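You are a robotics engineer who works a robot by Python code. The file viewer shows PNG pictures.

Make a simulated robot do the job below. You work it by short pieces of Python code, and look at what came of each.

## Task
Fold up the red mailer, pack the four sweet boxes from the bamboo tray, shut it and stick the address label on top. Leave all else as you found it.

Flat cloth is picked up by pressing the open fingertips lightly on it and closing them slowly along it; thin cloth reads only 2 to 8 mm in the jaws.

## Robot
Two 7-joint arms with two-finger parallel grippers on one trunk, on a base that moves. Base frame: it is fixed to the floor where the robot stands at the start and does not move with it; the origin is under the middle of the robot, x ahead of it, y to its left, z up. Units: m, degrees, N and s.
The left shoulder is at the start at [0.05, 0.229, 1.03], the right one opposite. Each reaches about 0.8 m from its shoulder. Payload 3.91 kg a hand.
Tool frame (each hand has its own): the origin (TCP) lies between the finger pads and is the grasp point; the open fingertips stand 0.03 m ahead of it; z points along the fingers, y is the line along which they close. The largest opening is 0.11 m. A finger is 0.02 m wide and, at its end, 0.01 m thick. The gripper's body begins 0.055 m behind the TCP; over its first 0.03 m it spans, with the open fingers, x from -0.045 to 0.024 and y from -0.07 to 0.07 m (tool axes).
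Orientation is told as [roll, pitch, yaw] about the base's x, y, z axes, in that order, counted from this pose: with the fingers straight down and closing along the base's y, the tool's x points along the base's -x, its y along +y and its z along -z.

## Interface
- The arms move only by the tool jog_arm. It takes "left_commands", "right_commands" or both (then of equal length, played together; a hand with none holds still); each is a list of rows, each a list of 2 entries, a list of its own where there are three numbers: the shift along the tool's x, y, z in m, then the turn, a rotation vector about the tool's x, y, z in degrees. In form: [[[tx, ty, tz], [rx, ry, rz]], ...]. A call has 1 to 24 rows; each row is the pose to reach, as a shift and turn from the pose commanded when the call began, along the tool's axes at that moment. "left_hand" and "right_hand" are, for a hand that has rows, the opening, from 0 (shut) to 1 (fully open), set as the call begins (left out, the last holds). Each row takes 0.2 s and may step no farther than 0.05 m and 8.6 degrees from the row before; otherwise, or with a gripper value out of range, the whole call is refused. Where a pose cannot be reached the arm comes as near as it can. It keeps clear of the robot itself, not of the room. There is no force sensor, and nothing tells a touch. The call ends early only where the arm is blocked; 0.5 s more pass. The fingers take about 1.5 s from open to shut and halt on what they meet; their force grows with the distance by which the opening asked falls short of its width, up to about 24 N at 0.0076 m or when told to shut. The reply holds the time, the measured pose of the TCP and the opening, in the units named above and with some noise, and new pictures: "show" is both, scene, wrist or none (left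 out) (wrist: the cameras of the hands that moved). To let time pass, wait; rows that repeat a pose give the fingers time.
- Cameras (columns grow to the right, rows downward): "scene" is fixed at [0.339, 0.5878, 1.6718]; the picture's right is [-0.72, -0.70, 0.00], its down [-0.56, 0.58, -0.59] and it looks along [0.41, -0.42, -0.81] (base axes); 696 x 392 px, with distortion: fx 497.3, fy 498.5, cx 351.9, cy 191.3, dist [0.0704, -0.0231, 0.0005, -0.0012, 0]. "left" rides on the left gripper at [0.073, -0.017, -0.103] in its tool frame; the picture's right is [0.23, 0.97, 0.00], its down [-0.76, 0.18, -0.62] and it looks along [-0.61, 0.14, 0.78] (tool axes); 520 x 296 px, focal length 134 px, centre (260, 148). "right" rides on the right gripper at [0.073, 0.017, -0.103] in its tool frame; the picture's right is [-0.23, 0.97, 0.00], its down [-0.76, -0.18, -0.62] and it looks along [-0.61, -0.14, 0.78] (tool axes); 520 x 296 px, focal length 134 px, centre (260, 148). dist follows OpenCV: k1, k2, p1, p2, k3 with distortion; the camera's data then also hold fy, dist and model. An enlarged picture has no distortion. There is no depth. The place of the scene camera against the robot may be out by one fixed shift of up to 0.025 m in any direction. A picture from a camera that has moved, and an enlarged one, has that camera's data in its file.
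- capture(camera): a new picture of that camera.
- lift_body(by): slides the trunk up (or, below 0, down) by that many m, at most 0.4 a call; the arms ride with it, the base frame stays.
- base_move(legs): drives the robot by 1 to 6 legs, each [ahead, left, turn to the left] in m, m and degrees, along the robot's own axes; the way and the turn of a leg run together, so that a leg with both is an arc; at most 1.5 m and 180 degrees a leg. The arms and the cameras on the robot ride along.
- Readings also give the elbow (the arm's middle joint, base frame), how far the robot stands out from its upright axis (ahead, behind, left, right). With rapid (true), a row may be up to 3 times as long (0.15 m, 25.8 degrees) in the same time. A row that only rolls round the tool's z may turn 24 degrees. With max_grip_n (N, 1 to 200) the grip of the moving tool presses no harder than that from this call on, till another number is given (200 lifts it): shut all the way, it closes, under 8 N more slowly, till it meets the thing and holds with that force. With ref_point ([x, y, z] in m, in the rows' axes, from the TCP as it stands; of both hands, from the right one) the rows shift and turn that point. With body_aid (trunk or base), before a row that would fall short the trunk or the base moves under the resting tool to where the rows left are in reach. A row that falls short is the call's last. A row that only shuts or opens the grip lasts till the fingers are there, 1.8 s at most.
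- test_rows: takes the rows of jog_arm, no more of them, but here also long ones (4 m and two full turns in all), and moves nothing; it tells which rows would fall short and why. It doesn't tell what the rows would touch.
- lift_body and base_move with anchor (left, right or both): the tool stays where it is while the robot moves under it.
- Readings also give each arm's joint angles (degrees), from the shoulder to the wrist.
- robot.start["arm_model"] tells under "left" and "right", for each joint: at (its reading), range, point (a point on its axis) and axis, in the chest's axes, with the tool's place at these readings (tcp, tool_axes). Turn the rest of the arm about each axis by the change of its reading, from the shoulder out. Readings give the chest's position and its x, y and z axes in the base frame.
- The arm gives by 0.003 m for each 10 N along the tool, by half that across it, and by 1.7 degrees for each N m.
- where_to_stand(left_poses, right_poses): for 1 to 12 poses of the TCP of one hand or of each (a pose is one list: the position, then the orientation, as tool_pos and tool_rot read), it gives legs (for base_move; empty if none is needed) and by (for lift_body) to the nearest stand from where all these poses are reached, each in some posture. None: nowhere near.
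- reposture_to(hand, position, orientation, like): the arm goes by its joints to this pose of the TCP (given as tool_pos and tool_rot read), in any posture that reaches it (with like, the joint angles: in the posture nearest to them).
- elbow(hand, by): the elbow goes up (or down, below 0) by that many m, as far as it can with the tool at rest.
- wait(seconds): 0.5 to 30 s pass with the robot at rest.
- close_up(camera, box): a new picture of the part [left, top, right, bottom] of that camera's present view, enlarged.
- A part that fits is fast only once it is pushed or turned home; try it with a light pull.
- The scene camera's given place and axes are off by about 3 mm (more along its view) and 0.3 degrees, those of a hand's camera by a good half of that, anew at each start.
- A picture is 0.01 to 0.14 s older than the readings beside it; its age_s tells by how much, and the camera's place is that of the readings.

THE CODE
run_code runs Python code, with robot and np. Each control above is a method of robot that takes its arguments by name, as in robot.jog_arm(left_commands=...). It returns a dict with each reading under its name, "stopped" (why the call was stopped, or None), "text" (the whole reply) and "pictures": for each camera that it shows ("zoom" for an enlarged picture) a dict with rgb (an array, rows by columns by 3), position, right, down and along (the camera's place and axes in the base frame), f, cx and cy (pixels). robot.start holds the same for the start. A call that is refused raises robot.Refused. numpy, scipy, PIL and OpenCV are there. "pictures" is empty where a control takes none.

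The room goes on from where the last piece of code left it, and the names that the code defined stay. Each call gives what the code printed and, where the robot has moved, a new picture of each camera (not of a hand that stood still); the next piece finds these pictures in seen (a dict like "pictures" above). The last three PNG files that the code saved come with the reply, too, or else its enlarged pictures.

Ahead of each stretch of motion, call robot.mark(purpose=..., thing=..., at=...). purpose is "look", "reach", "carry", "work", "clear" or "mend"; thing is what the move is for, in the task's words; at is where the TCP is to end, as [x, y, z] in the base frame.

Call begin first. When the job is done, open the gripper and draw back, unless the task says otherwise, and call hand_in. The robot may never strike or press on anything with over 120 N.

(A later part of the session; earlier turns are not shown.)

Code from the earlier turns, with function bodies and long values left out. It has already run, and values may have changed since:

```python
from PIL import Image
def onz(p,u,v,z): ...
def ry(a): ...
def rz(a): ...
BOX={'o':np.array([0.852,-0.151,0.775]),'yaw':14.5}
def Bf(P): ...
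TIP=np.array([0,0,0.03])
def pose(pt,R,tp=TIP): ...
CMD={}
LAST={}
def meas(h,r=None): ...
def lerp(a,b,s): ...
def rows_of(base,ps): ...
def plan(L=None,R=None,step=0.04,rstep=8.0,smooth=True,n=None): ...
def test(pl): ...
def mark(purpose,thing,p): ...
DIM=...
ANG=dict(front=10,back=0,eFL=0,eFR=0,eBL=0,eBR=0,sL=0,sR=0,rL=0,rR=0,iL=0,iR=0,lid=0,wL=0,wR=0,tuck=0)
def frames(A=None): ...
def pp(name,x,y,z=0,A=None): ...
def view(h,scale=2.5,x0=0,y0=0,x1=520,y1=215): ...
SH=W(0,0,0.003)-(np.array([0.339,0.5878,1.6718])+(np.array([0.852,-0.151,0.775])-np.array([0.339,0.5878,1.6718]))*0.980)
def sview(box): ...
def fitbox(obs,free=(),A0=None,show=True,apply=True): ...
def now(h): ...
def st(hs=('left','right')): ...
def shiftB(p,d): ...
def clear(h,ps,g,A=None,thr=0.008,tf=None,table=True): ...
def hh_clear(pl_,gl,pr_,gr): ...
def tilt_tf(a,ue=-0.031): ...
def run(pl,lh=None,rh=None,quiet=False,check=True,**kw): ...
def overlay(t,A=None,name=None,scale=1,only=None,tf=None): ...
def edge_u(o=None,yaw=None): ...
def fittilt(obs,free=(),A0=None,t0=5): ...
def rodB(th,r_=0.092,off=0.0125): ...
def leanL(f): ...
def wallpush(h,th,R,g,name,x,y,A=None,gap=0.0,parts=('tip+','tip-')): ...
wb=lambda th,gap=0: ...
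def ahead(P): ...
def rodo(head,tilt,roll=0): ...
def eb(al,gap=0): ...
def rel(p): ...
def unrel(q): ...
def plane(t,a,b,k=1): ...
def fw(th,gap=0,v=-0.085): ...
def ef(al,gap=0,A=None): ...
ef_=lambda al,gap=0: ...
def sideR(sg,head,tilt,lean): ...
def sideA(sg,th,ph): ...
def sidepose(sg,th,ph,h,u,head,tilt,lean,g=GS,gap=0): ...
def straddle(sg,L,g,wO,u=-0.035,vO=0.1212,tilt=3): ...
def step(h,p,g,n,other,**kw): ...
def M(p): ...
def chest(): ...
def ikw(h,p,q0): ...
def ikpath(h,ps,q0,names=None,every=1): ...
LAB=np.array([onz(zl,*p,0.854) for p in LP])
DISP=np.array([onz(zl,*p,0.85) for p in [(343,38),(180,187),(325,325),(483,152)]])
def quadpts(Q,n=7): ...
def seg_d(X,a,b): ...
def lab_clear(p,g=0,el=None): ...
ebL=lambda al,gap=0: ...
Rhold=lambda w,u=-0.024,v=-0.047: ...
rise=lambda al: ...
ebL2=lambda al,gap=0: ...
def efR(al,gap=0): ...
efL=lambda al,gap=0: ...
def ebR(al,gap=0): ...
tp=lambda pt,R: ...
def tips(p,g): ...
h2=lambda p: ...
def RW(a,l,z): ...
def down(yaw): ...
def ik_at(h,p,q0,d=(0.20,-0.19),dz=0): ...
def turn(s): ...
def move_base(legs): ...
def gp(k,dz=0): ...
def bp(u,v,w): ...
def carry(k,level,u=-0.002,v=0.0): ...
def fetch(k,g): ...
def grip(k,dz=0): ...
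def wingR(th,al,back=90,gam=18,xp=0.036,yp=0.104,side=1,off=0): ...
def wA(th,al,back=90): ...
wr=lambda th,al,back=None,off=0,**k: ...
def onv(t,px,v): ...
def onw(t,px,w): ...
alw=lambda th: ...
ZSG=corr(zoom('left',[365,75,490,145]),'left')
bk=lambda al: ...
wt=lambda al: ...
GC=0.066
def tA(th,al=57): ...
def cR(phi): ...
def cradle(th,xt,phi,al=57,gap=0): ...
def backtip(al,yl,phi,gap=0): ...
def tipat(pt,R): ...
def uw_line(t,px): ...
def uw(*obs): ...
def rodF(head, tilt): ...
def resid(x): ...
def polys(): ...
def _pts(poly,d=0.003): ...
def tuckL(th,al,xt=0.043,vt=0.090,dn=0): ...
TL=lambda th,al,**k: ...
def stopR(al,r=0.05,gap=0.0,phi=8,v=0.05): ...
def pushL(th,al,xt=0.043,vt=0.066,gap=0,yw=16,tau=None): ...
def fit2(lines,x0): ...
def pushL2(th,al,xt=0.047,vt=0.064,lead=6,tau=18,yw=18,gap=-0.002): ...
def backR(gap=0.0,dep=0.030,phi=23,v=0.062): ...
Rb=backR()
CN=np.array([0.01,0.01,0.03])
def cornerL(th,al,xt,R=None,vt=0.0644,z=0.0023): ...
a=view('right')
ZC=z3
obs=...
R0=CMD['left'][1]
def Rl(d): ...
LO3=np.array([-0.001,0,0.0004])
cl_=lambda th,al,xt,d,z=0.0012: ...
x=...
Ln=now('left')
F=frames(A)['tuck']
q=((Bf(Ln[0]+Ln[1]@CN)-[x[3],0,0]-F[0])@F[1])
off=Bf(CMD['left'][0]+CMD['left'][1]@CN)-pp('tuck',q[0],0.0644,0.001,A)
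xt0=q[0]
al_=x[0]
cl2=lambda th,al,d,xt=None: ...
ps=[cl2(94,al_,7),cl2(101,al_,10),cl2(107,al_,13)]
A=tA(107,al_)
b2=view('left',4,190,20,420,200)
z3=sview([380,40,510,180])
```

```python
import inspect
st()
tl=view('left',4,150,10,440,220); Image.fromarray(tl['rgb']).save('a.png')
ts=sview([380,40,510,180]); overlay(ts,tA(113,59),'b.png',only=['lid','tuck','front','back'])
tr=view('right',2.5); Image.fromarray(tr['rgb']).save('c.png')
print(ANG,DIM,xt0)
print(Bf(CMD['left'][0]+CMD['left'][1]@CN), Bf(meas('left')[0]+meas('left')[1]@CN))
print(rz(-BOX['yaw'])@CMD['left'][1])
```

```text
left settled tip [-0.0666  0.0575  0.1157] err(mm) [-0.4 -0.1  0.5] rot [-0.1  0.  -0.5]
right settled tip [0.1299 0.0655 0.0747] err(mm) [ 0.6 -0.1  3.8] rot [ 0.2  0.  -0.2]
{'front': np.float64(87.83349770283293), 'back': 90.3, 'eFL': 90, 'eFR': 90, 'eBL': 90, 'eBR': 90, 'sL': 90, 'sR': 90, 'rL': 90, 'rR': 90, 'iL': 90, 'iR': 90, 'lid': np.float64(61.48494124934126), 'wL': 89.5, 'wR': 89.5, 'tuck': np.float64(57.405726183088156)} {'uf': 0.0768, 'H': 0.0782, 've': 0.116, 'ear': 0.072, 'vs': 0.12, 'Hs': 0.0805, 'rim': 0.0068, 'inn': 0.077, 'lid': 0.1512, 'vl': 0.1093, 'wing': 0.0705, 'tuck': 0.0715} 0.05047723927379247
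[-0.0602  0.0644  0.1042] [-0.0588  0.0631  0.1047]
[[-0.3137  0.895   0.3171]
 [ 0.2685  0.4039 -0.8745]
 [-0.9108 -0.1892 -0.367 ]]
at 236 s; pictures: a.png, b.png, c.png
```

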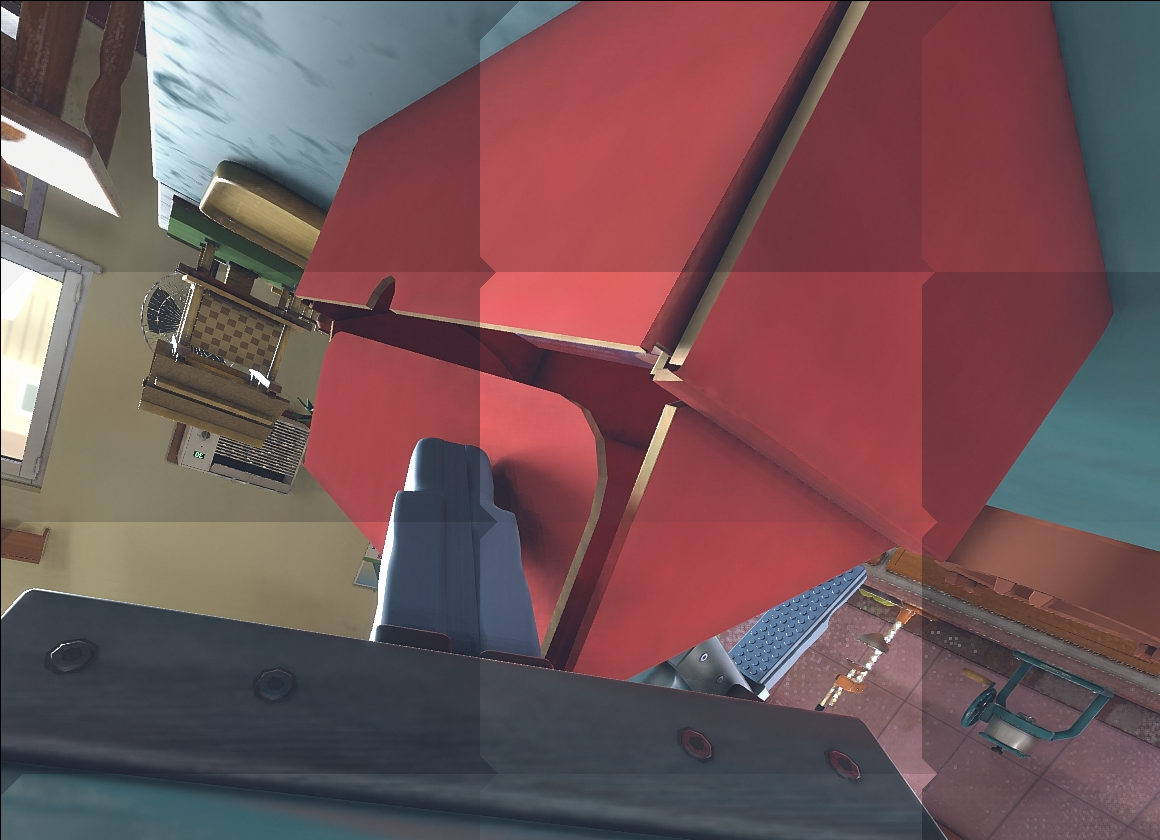

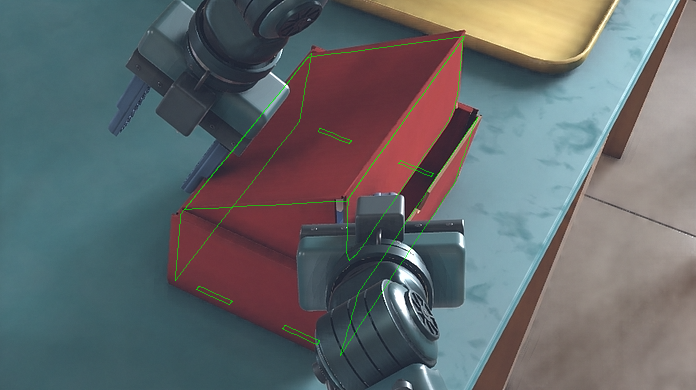

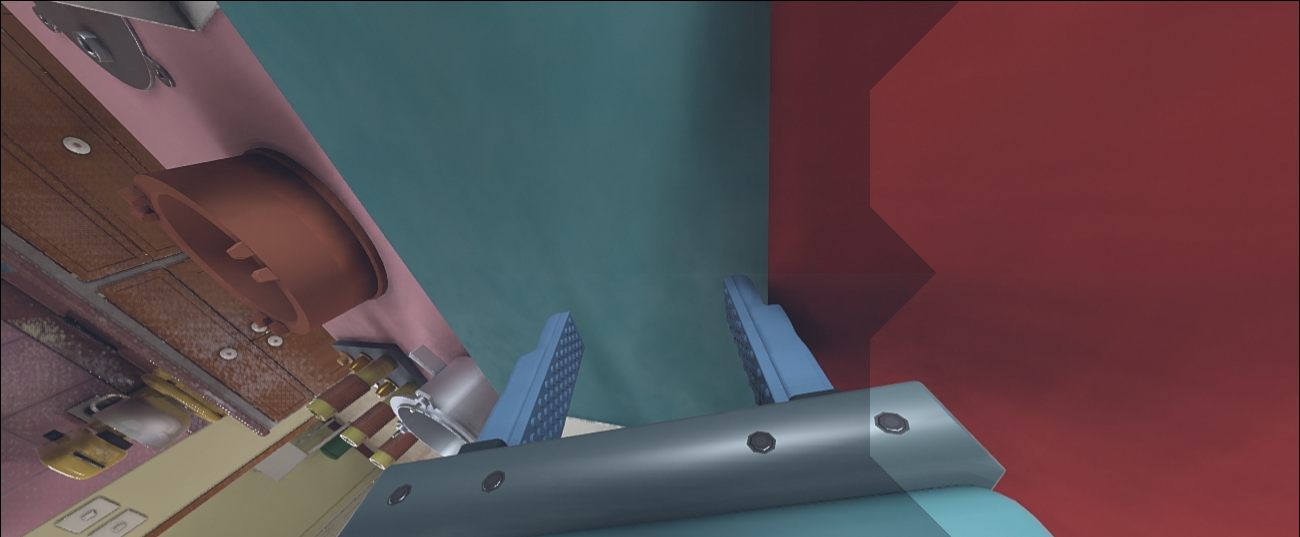

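```python
R_=CMD['left'][1]
w1=pose([-0.0625,0.0644,0.096],R_,CN); w2=pose([-0.0685,0.0644,0.0850],R_,CN)
print(clear('left',w2,0,tA(106,67)))
mark('work','tuck flap',w2)
pl=plan(L=[w1,w2],R=[CMD['right']],n=6)
run(pl)
tl=view('left',4,150,10,440,220); Image.fromarray(tl['rgb']).save('a.png')
ts=sview([380,40,510,180]); overlay(ts,tA(106,67),'b.png',only=['lid','tuck','front','back'])
```

```text
[('front', 'tip+', 6.7), ('front', 'tip-', 6.6), ('tuck', 'tip+', -4.0), ('tuck', 'fing+', -2.4), ('tuck', 'tip-', 3.5)]
t 237.5
left tip [-0.0744  0.0567  0.0958] err(mm) [ 0.  -0.9 -0.3] rot err 0.3 gap 0.0 q [14, 41, -28, 115, 88, -48, -35]
right tip [0.1299 0.0635 0.0742] err(mm) [ 0.6 -2.   3.2] rot err 0.2 gap 0.0656 q [95, -10, -122, 48, 96, -58, -27]
at 238 s; pictures: scene, left, a.png, b.png
```

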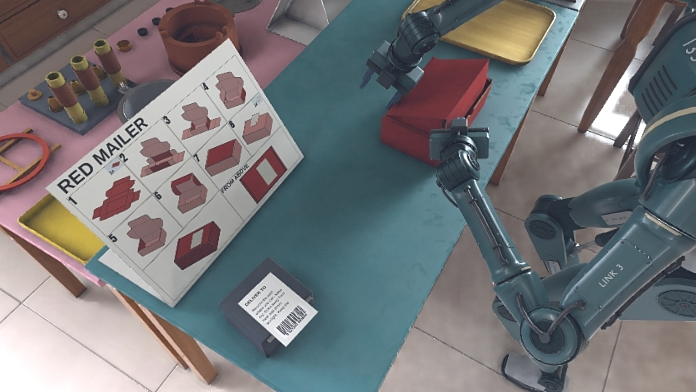

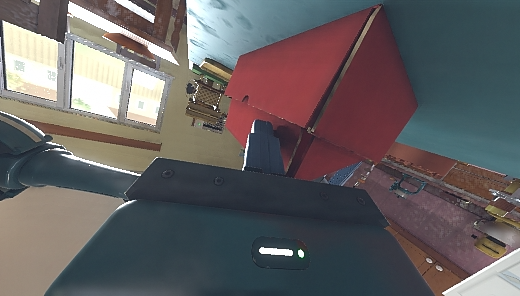

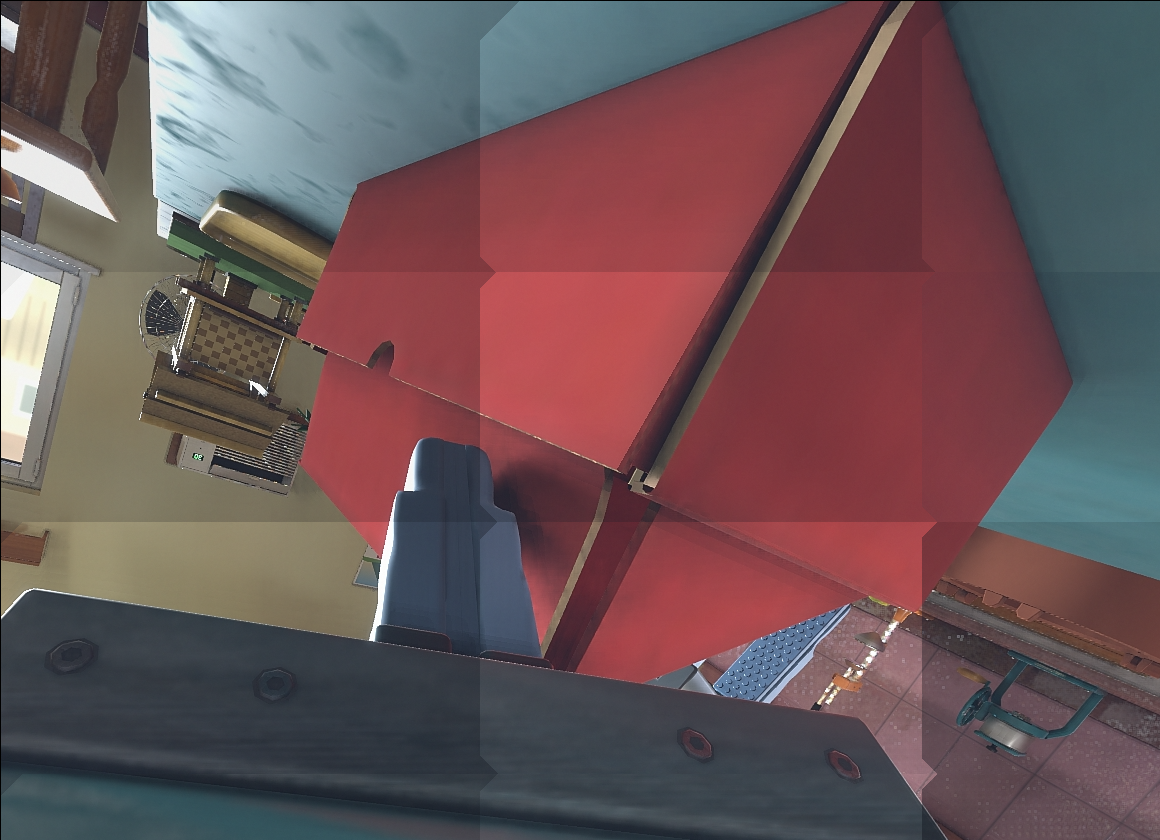

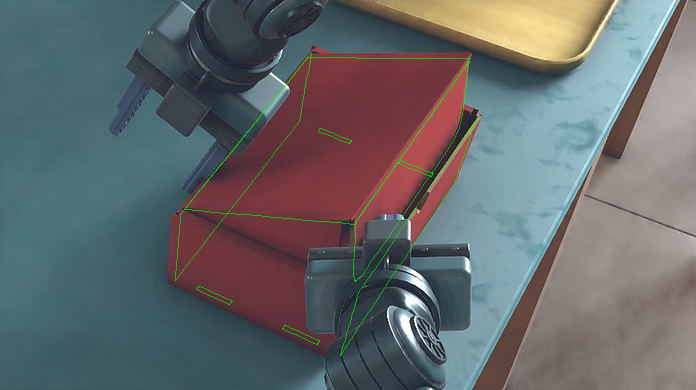

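```python
R_=CMD['left'][1]
l1=pose([-0.081,0.066,0.089],R_,CN); l2=pose([-0.105,0.095,0.105],R_,CN); l3=pose([-0.135,0.150,0.125],R_,CN)
r0=CMD['right']
r1=shiftB(r0,[0.004,0,0.012]); r2=pose([0.095,0.05,0.135],cR(16)); r3=pose([0.02,0.02,0.175],cR(8)); r4=pose([-0.036,0.0,0.158],cR(4))
pL=plan(L=[l1,l2,l3],n=7)['left']; pR=plan(R=[r1,r2,r3,r4],n=9)['right']
pl={'left':pL+[pL[-1]]*4,'right':[r0]*2+pR}
for a,b in zip(pl['left'],pl['right']):
    print(clear('left',a,0,tA(102,67),thr=0.004),clear('right',b,0.03,tA(102,62),thr=0.004),hh_clear(a,0,b,0.066))
print(test(pl) if False else '')
print({k:[j['range'] for j in v['joints']] if 'joints' in v else v.keys() for k,v in robot.start['arm_model'].items()})
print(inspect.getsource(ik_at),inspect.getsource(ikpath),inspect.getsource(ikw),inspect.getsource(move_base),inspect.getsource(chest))
```

```text
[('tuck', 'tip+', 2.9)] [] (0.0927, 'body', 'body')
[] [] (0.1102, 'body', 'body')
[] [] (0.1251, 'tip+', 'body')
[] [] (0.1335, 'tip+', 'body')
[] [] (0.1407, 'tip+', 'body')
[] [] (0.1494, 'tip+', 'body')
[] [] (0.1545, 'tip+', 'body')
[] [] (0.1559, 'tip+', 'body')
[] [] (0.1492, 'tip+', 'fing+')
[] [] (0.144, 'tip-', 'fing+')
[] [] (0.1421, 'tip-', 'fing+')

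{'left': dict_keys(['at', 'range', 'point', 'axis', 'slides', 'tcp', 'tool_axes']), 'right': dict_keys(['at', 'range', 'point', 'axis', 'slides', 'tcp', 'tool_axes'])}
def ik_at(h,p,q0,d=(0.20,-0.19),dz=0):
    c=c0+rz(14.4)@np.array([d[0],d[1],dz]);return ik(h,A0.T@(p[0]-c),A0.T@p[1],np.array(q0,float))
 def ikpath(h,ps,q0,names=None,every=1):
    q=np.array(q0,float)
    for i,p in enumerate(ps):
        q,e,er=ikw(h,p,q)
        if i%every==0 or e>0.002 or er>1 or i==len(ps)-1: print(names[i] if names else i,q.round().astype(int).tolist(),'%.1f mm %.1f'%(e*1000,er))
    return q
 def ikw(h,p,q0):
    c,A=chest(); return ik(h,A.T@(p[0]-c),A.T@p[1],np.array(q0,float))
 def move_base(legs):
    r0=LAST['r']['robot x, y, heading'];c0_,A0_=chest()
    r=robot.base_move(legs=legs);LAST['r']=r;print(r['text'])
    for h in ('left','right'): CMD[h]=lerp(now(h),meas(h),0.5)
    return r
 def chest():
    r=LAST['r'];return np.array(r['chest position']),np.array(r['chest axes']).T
at 238 s; pictures: none, as the robot has not moved
```

```python
mark('reach','lid',r4)
run(pl,rh=0.0)
tl=view('left',4,150,10,440,220); Image.fromarray(tl['rgb']).save('a.png')
ts=sview([380,40,510,180]); overlay(ts,tA(102,67),'b.png',only=['lid','tuck','front','back'])
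tr=view('right',2.5); overlay(tr,tA(102,67),'c.png',only=['lid','tuck','front','back'])
print(robot.start['arm_model']['left']['range'])
```

```text
t 240.1
left tip [-0.1397  0.1423  0.135 ] err(mm) [ 1. -1. -1.] rot err 0.2 gap 0.0 q [-10, 59, -4, 128, 108, -48, -45]
right tip [-0.0348 -0.0019  0.1596] err(mm) [ 1.1 -2.   1.6] rot err 0.4 gap 0.0003 q [112, 12, -113, 92, 108, -72, -14]
[[-66.0, 170.0], [-23.0, 147.0], [-147.0, 147.0], [2.0, 144.0], [-164.0, 164.0], [-115.0, 115.0], [-172.0, 172.0]]
at 240 s; pictures: scene, right, left, a.png, b.png, c.png
```

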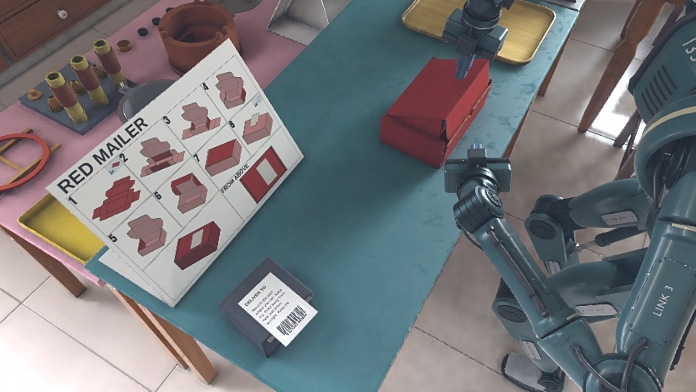

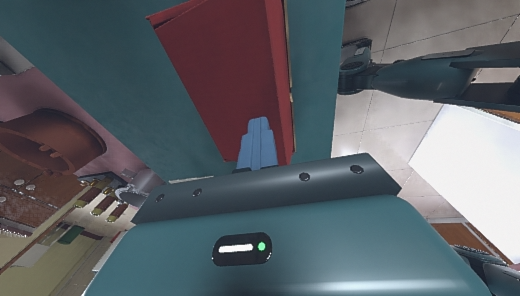

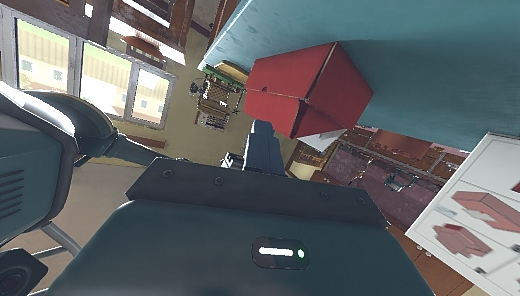

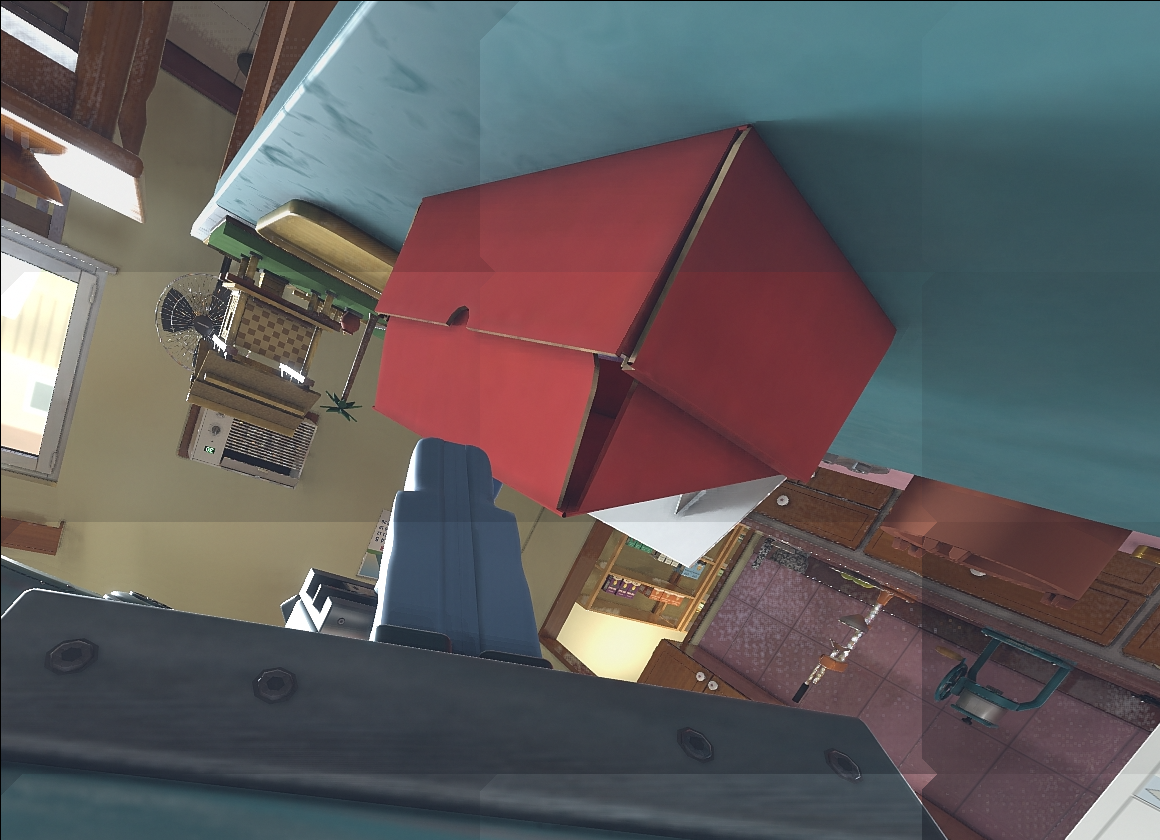

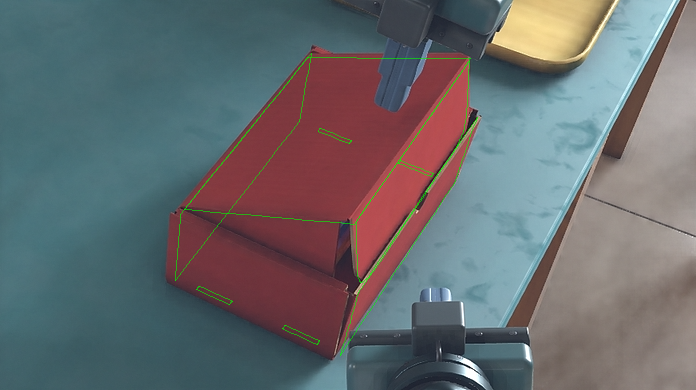

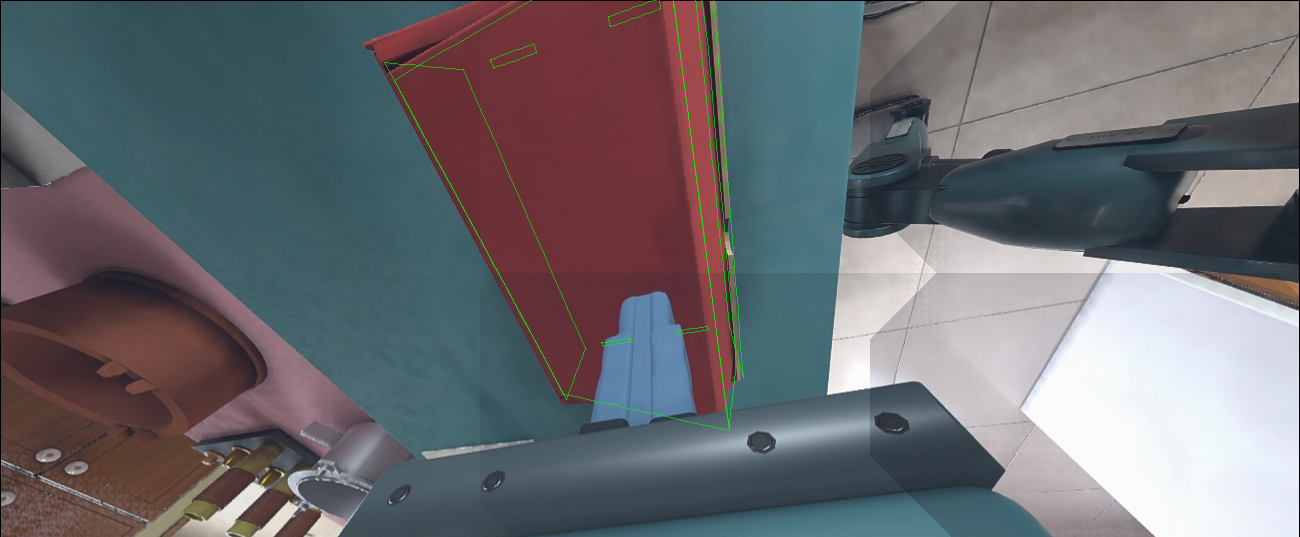

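```python
def lidp(al,r=0.128,v=0.0,phi=2,gap=0.0):
    A=tA(95,al);return wallpush('right',A['lid'],cR(phi),0.0,'lid',r,v,A=A,gap=gap)
for al in (67,72,78,84,90): print(al,tips(lidp(al),0), pp('lid',0.128,0,0,tA(95,al)).round(4))
pend=lidp(90.5)
mark('work','lid',pend)
pl=plan(R=[lidp(67),lidp(72),lidp(78.5)],L=[CMD['left']],n=5)
run(pl)
e=Bf(meas('right')[0])-Bf(CMD['right'][0]);print(e)
if e[2]<0.006:
    run(plan(R=[lidp(84),pend],L=[CMD['left']],n=4))
st()
tl=view('left',4,200,20,400,160); Image.fromarray(tl['rgb']).save('a.png')
ts=sview([380,40,510,180]); overlay(ts,tA(90,90),'b.png',only=['lid','front','back'])
tr=view('right',2.5); overlay(tr,tA(90,90),'c.png',only=['lid','front','back'])
```

```text
67 [[-0.044, 0.0, 0.134], [-0.034, 0.0, 0.135]] [-0.0414  0.      0.1297]
72 [[-0.049, 0.0, 0.123], [-0.039, 0.0, 0.124]] [-0.0453  0.      0.1193]
78 [[-0.053, 0.0, 0.109], [-0.043, 0.0, 0.11]] [-0.0488  0.      0.1063]
84 [[-0.056, 0.0, 0.095], [-0.046, 0.0, 0.096]] [-0.0509  0.      0.0931]
90 [[-0.057, 0.0, 0.081], [-0.047, 0.0, 0.081]] [-0.0516  0.      0.0797]
t 241.4
left tip [-0.1395  0.1424  0.1351] err(mm) [ 1.3 -0.9 -0.9] rot err 0.2 gap 0.0 q [-10, 59, -4, 128, 108, -48, -45]
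right tip [-0.0477 -0.0011  0.1096] err(mm) [ 0.5 -1.1  1.1] rot err 0.2 gap 0.0003 q [108, 11, -116, 92, 105, -68, -12]
[ 0.0005 -0.0011  0.0011]
t 242.7
left tip [-0.1399  0.1424  0.1351] err(mm) [ 1.  -0.9 -0.9] rot err 0.1 gap 0.0 q [-10, 59, -4, 128, 108, -48, -45]
right tip [-0.0518 -0.0024  0.0821] err(mm) [-0.2 -2.4  2.3] rot err 0.2 gap 0.0003 q [105, 10, -117, 92, 102, -65, -11]
left settled tip [-0.1408  0.1442  0.136 ] err(mm) [ 0.1  0.9 -0. ] rot [-0.   0.1 -0.1]
right settled tip [-0.0522 -0.0015  0.0807] err(mm) [-0.6 -1.4  0.9] rot [-0.1 -0.  -0.1]
at 243 s; pictures: scene, right, a.png, b.png, c.png
```

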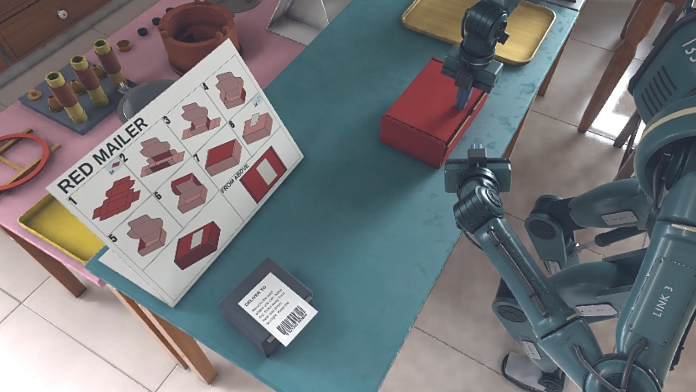

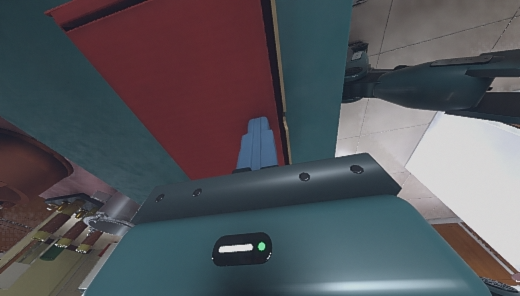

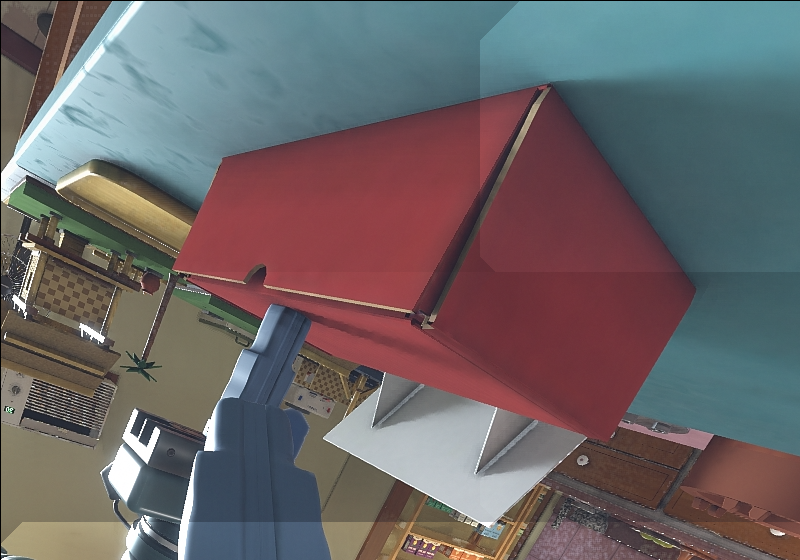

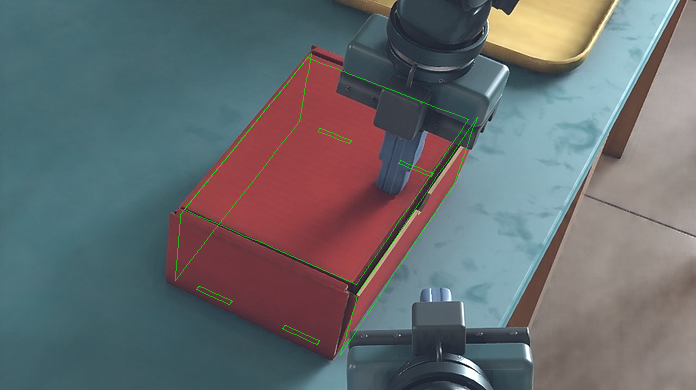

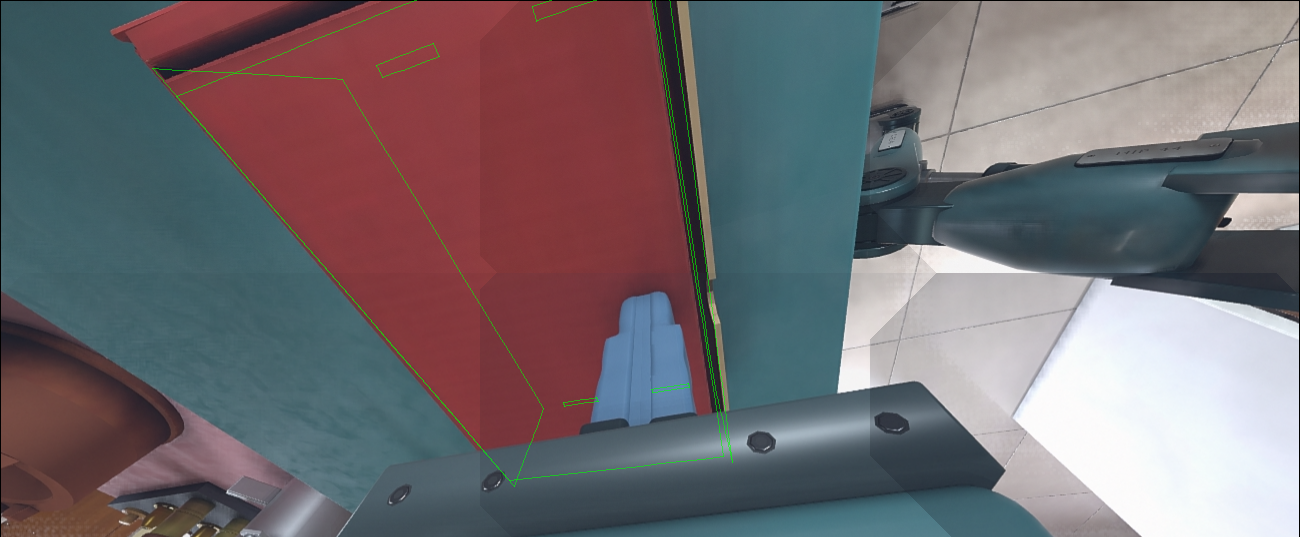

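```python
tl=view('left',6,235,30,385,135); overlay(tl,tA(90,90),'a.png',only=['lid','front','back','sL','sR'],scale=1.4)
Image.fromarray(tl['rgb']).resize((1260,882),Image.BICUBIC).save('b.png')
tr=view('right',5,180,0,340,170); Image.fromarray(tr['rgb']).save('c.png')
```

```text
at 243 s; pictures: a.png, b.png, c.png
```

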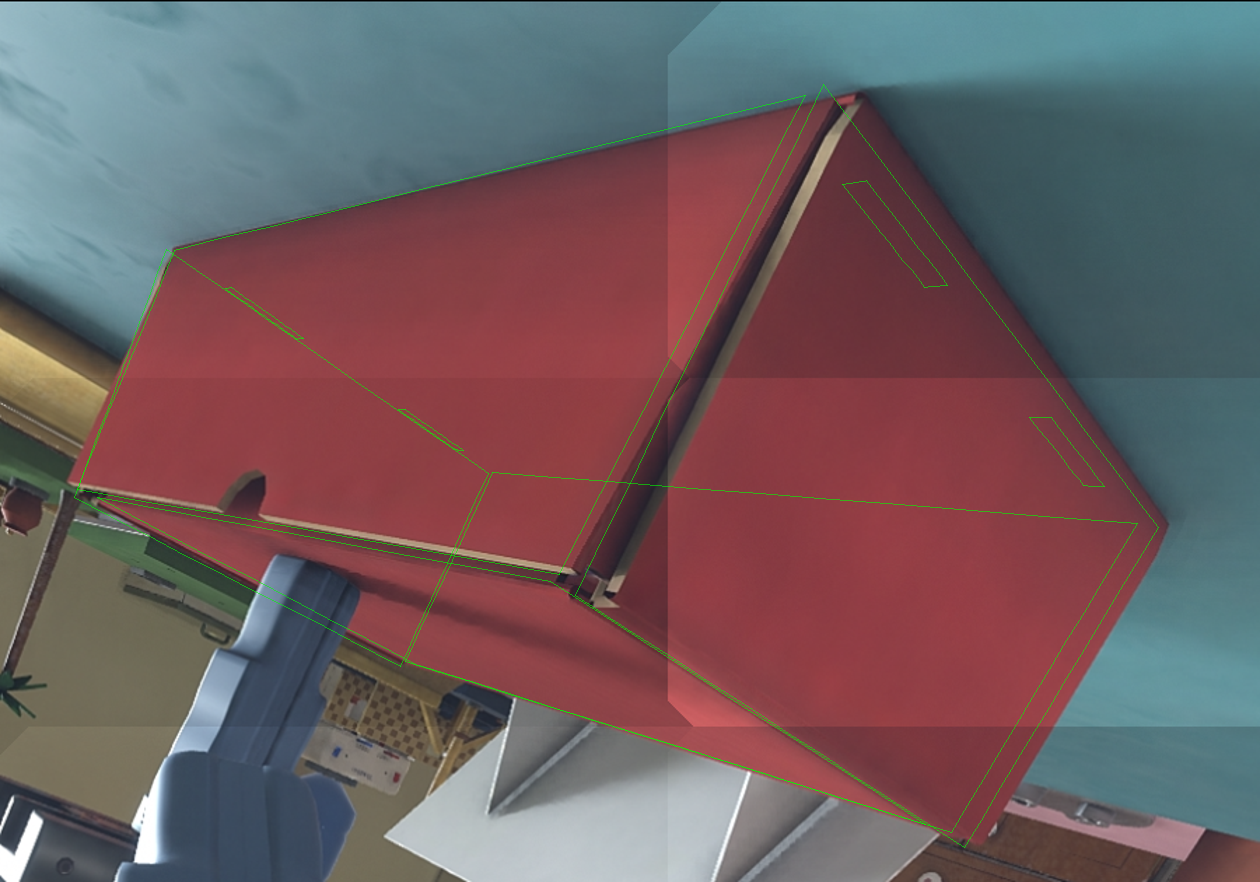

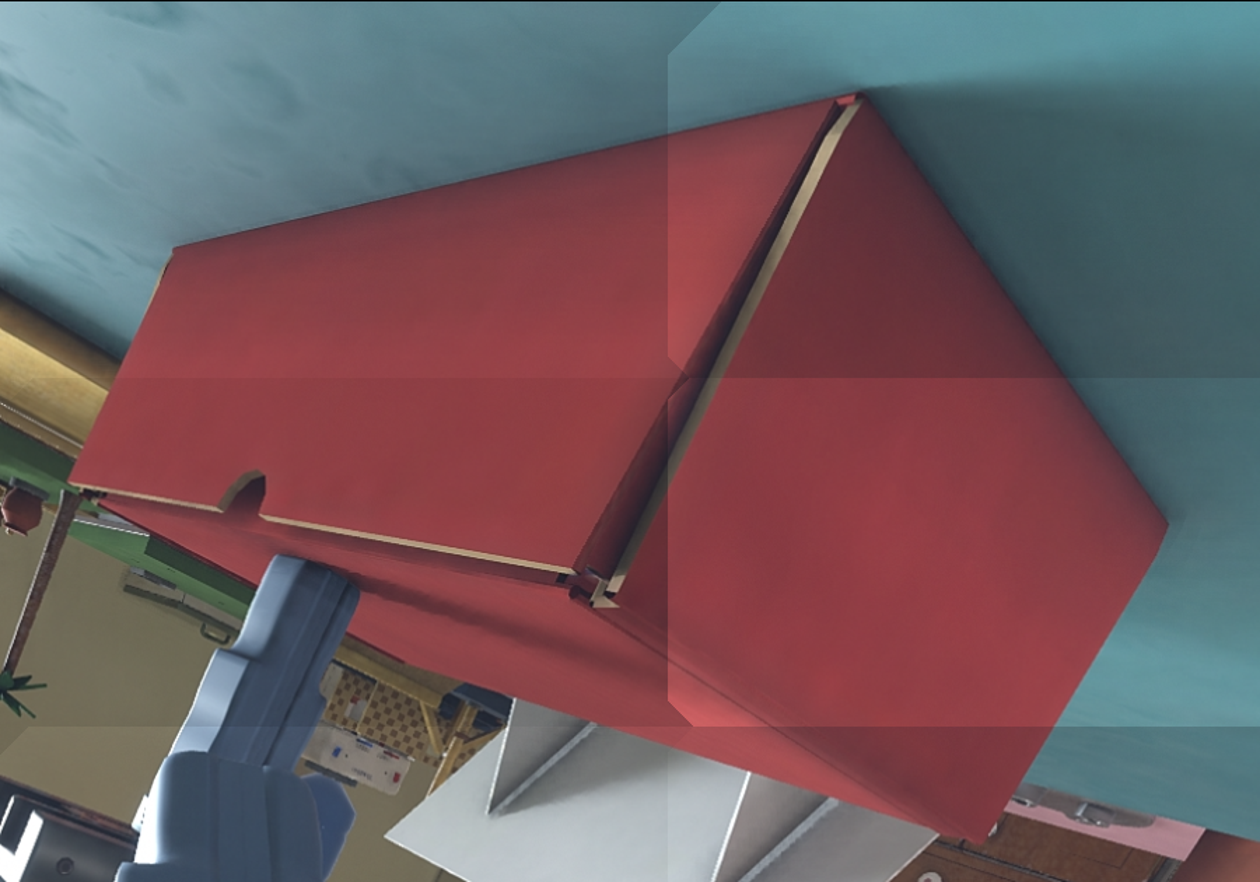

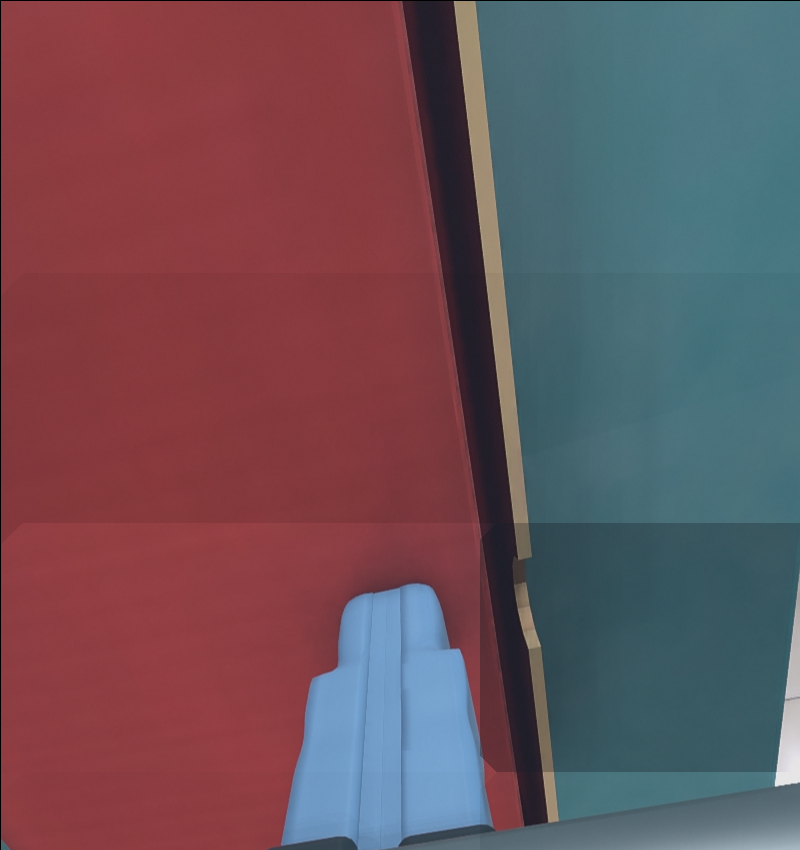

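```python
tz=sview([215,250,331,366]);Image.fromarray(tz['rgb']).resize((tz['rgb'].shape[1]*2,tz['rgb'].shape[0]*2),Image.BICUBIC).save('a.png');print(tz['rgb'].shape)
tg=sview([200,90,316,230]);Image.fromarray(tg['rgb']).resize((tg['rgb'].shape[1]*2,tg['rgb'].shape[0]*2),Image.BICUBIC).save('b.png')
print(type(ZSG), LAB, DISP, SH)
if isinstance(ZSG,dict): Image.fromarray(ZSG['rgb']).save('c.png')
def Rh(head,tilt,cam):  # fingers along heading, tilted down; camera to the left (cam=1) or right (-1)
    z=rz(head)@np.array([np.cos(np.radians(tilt)),0,-np.sin(np.radians(tilt))]);x=cam*rz(head)@np.array([0,1.,0]);return np.stack([x,np.cross(z,x),z],1)
print(chest()[0],LAST['r'].keys())
q0=[-10, 59, -4, 128, 108, -48, -45]
for cam in (1,-1):
  for hd in (4.4,20,35):
    R=Rh(hd,12,cam);p=(np.array([0.625,0.425,0.854])-R@TIP,R)
    q,e,er=ikw('left',p,[10,60,-20,60,108,-48,-45+90*cam]);R2=Rh(hd+7.8,12,cam);p2=pose([-0.04,-0.019,0.095],R2)
    q2,e2,er2=ikw('left',p2,q)
    print(cam,hd,q.round(),round(e,4),round(er,1),'|',q2.round(),round(e2,4),round(er2,1))
```

```text
(390, 696, 3)
<class 'dict'> [[0.7257 0.3947 0.854 ]
 [0.7212 0.4716 0.854 ]
 [0.6053 0.4631 0.854 ]
 [0.6119 0.3857 0.854 ]] [[0.7549 0.375  0.85  ]
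 [0.7484 0.4933 0.85  ]
 [0.636  0.4875 0.85  ]
 [0.6477 0.3675 0.85  ]] [-0.0036 -0.0001 -0.0083]
[ 0.2999 -0.2801  1.1322] dict_keys(['stopped', 'text', 'time_s', 'left_tool_pos', 'left_tool_rot', 'left_finger_gap', 'left_joint angles', 'left_elbow', 'right_tool_pos', 'right_tool_rot', 'right_finger_gap', 'right_joint angles', 'right_elbow', "left joints allow a turn about the tool's z of", "right joints allow a turn about the tool's z of", 'trunk travel left (down, up)', 'robot x, y, heading', 'stands out', 'chest position', 'chest axes', 'pictures'])
1 4.4 [-18.  63.   9.  69. 164. -33. 166.] 0.0 0.0 | [-15. -16. -38. 112. 115.  39. 130.] 0.0 0.0
1 20 [-25.  58.  16.  84. 164.  -8. 166.] 0.0 0.0 | [-11. -21. -43. 102.  95.  56. 149.] 0.0 0.0
1 35 [ -7.  85. -33.  94. -49. -38.  53.] 0.0 0.0 | [ 14. -15. -60.  89. -74. -94. -18.] 0.0 0.0
-1 4.4 [-18.  64.   9.  69. 164. -33. -14.] 0.0 0.0 | [-15. -16. -38. 112. 115.  39. -50.] 0.0 0.0
-1 20 [-25.  58.  16.  84. 164.  -8. -14.] 0.0 0.0 | [-11. -21. -43. 102.  95.  56. -31.] 0.0 0.0
-1 35 [  -7.   85.  -33.   94.  -49.  -38. -127.] 0.0 0.0 | [  44.   -4.  -90.   88.  -34. -115. -172.] 0.0182 5.9
at 243 s; pictures: a.png, b.png, c.png
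```

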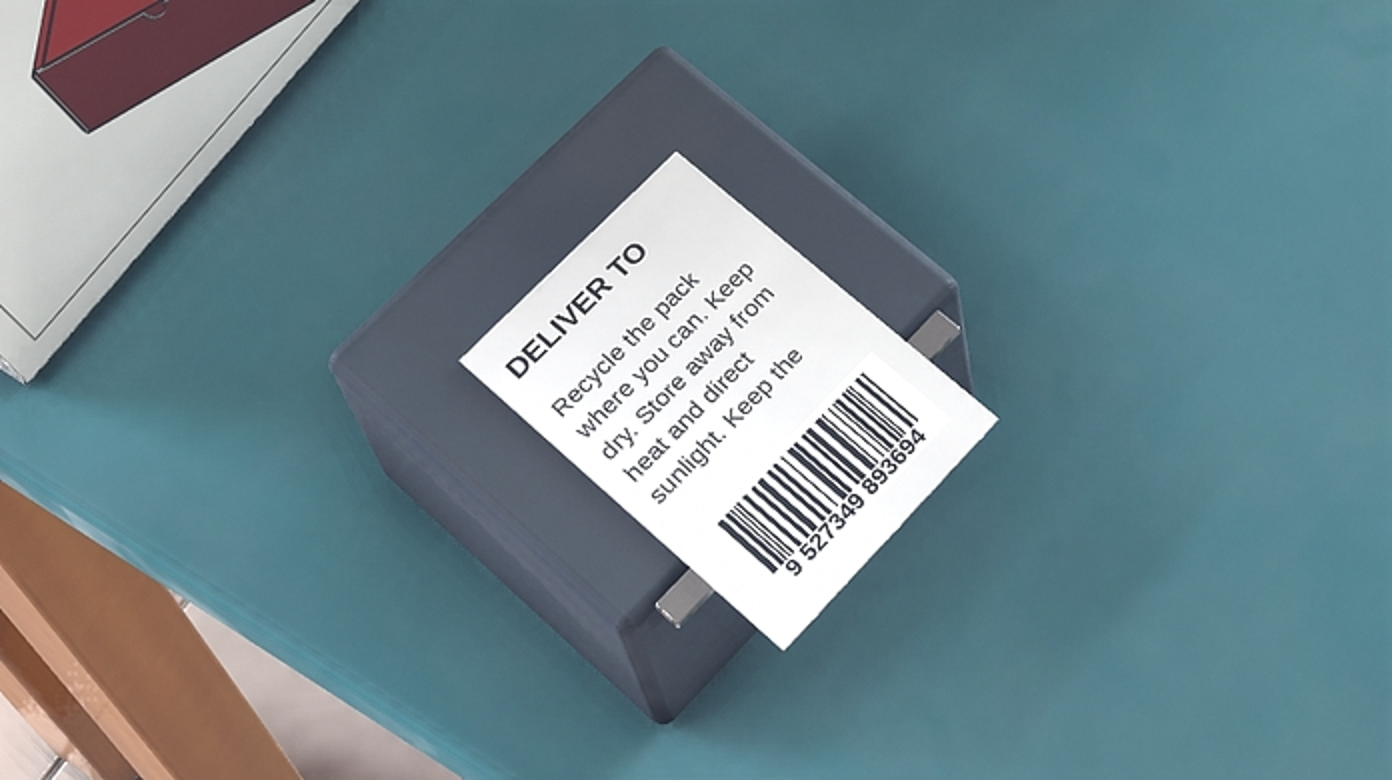

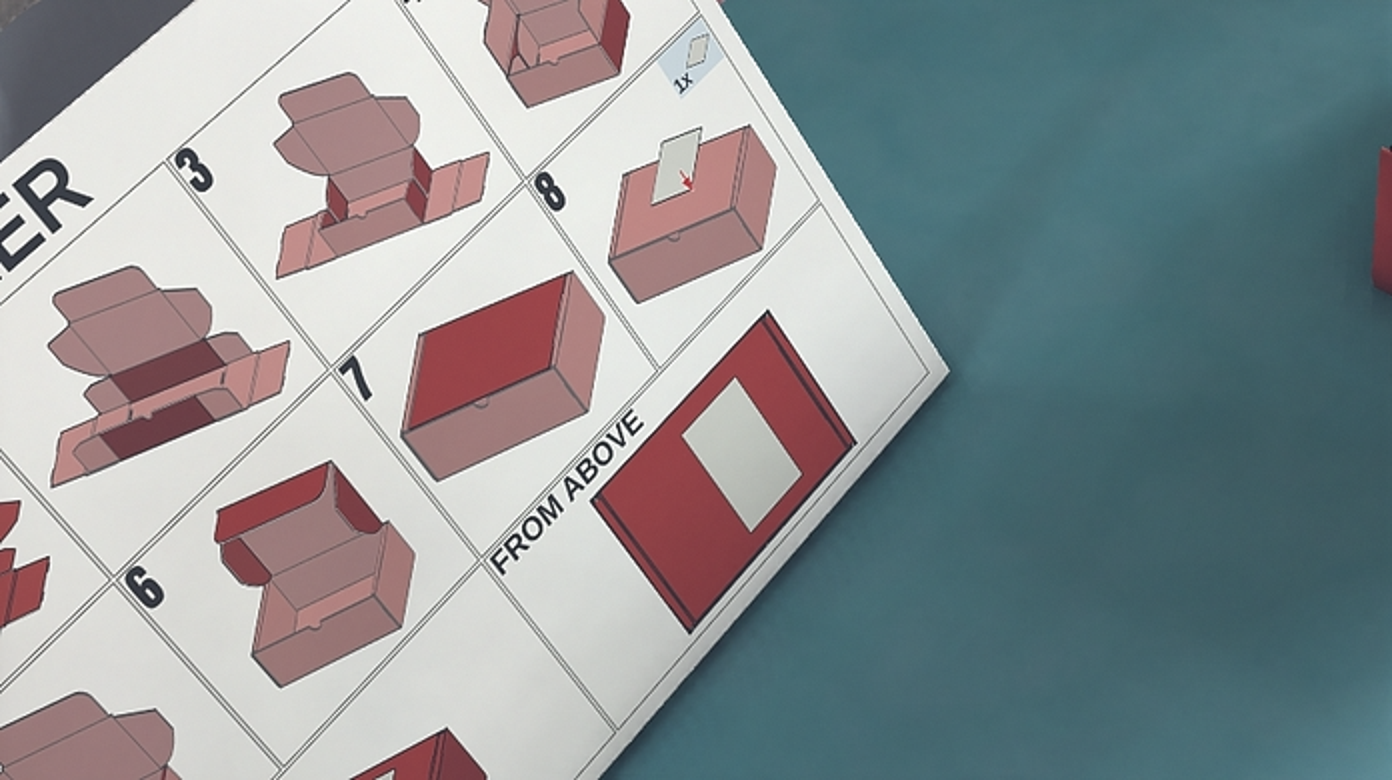

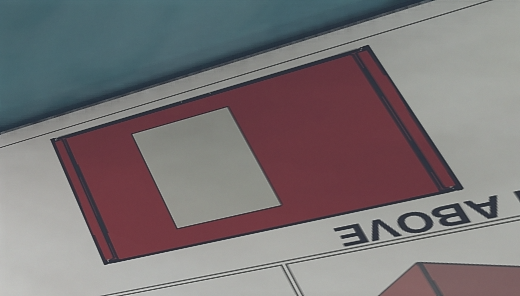

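```python
import cv2
Hm=cv2.getPerspectiveTransform(np.float32([[591,497],[768,310],[857,443],[691,634]]),np.float32([[0.122,0.078],[-0.122,0.078],[-0.122,-0.078],[0.122,-0.078]]))
lc=cv2.perspectiveTransform(np.float32([[[682,435],[737,376],[803,476],[752,534]]]),Hm)[0];print(lc.round(4),lc.mean(0))
LC=[(676,152),(459,361),(783,651),(999,419)]
for z in (0.844,0.854,0.864):
    C=np.array([onz(tz,*h2(p),z) for p in LC]);print(z,C.round(4).tolist(),np.linalg.norm(C-np.roll(C,1,0),axis=1).round(4))
bot=np.array([onz(tz,*h2(p),0.7816) for p in [(665,724),(383,468),(975,392)]]);print(bot.round(4))
for z in (0.844,0.85,0.856): print(z,np.array([onz(tz,*h2(p),z) for p in [(621,627),(333,364),(953,284),(664,49),(657,604),(945,311),(676,622),(961,329)]]).round(4).tolist())
RL=Rh(4.4,6,-1)
near=np.array([0.6086,0.4244,0.854]);dl=rz(4.4)@np.array([1.,0,0])
def Lp(d,dz=0,R=RL): return (near+dl*d+[0,0,dz]-R@TIP,R)
pre=Lp(-0.05,0.022)
c0_=CMD['left']
m1=lerp(c0_,pre,0.45);m1=(m1[0]+[-0.03,0,0.03],m1[1]);m2=lerp(c0_,pre,0.85);m2=(m2[0]+[-0.015,0,0.02],m2[1])
pL=plan(L=[m1,m2,pre])['left'];print(len(pL))
RB=Rh(12.2,10,-1);pb=pose([-0.0415,-0.019,0.10],RB)
up=Lp(0,0.05);mid=lerp(up,pb,0.5);mid=(mid[0]+[0.0,0,0.05],mid[1]);hov=shiftB(pb,[0,0,0.03])
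seq=pL[1::2]+[Lp(0.016),up,lerp(up,mid,0.5),mid,lerp(mid,hov,0.5),hov,pb]
print(len(seq));print(robot.test_rows(left_commands=rows_of(CMD['left'],seq))['text'])
ikpath('left',seq,[-10, 59, -4, 128, 108, -48, -45])
print([lab_clear(p) for p in pL[-5:]]); print(LAST['r']['stands out'])
```

```text
[[ 0.0196  0.0559]
 [-0.0579  0.056 ]
 [-0.0559 -0.0586]
 [ 0.0193 -0.0585]] [-0.0187 -0.0013]
0.844 [[0.7313, 0.3925, 0.844], [0.7258, 0.4704, 0.844], [0.6089, 0.4623, 0.844], [0.6143, 0.3842, 0.844]] [0.1172 0.078  0.1171 0.0783]
0.854 [[0.7264, 0.3949, 0.854], [0.721, 0.4718, 0.854], [0.6056, 0.4638, 0.854], [0.6109, 0.3867, 0.854]] [0.1158 0.0771 0.1157 0.0773]
0.864 [[0.7216, 0.3973, 0.864], [0.7162, 0.4732, 0.864], [0.6022, 0.4653, 0.864], [0.6075, 0.3891, 0.864]] [0.1144 0.0761 0.1143 0.0764]
[[0.6374 0.4868 0.7816]
 [0.7458 0.4952 0.7816]
 [0.646  0.3679 0.7816]]
0.844 [[0.642, 0.4861, 0.844], [0.7484, 0.4935, 0.844], [0.6499, 0.3669, 0.844], [0.7575, 0.3745, 0.844], [0.6401, 0.4762, 0.844], [0.6459, 0.3735, 0.844], [0.6332, 0.4758, 0.844], [0.6392, 0.3741, 0.844]]
0.85 [[0.6398, 0.4868, 0.85], [0.7454, 0.4942, 0.85], [0.6476, 0.3685, 0.85], [0.7544, 0.376, 0.85], [0.6378, 0.477, 0.85], [0.6436, 0.3751, 0.85], [0.6311, 0.4767, 0.85], [0.637, 0.3756, 0.85]]
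0.856 [[0.6375, 0.4876, 0.856], [0.7424, 0.4949, 0.856], [0.6453, 0.3701, 0.856], [0.7514, 0.3776, 0.856], [0.6356, 0.4778, 0.856], [0.6413, 0.3767, 0.856], [0.6289, 0.4775, 0.856], [0.6348, 0.3772, 0.856]]
15
14
every row is in reach
0 [-24, 52, 14, 125, 117, -52, -48] 0.0 mm 0.0
1 [-32, 45, 27, 119, 126, -57, -46] 0.0 mm 0.0
2 [-36, 42, 35, 112, 133, -59, -41] 0.0 mm 0.0
3 [-36, 41, 39, 105, 138, -58, -35] 0.0 mm 0.0
4 [-36, 42, 40, 96, 142, -55, -27] 0.0 mm 0.0
5 [-34, 45, 40, 88, 145, -50, -18] 0.0 mm 0.0
6 [-30, 49, 35, 77, 148, -45, -9] 0.0 mm 0.0
7 [-10, 51, 20, 66, 144, -41, -8] 0.0 mm 0.0
8 [-21, 55, 28, 75, 145, -38, -1] 0.0 mm 0.0
9 [-40, 57, 26, 113, 147, -2, 3] 0.0 mm 0.0
10 [-22, 60, -4, 135, 157, 35, -14] 0.0 mm 0.0
11 [-2, 27, -36, 135, 145, 56, -39] 0.0 mm 0.0
12 [4, 0, -54, 116, 122, 64, -39] 0.0 mm 0.0
13 [2, 1, -54, 113, 119, 61, -33] 0.0 mm 0.0
[(0.102, 'tip+', 'wrist axis 0.280'), (0.079, 'tip+', 'wrist axis 0.281'), (0.065, 'tip+', 'wrist axis 0.280'), (0.056, 'tip+', 'wrist axis 0.275'), (0.052, 'tip+', 'wrist axis 0.273')]
[0.498, 0.295, 0.568, 0.329]
at 243 s; pictures: scene
```

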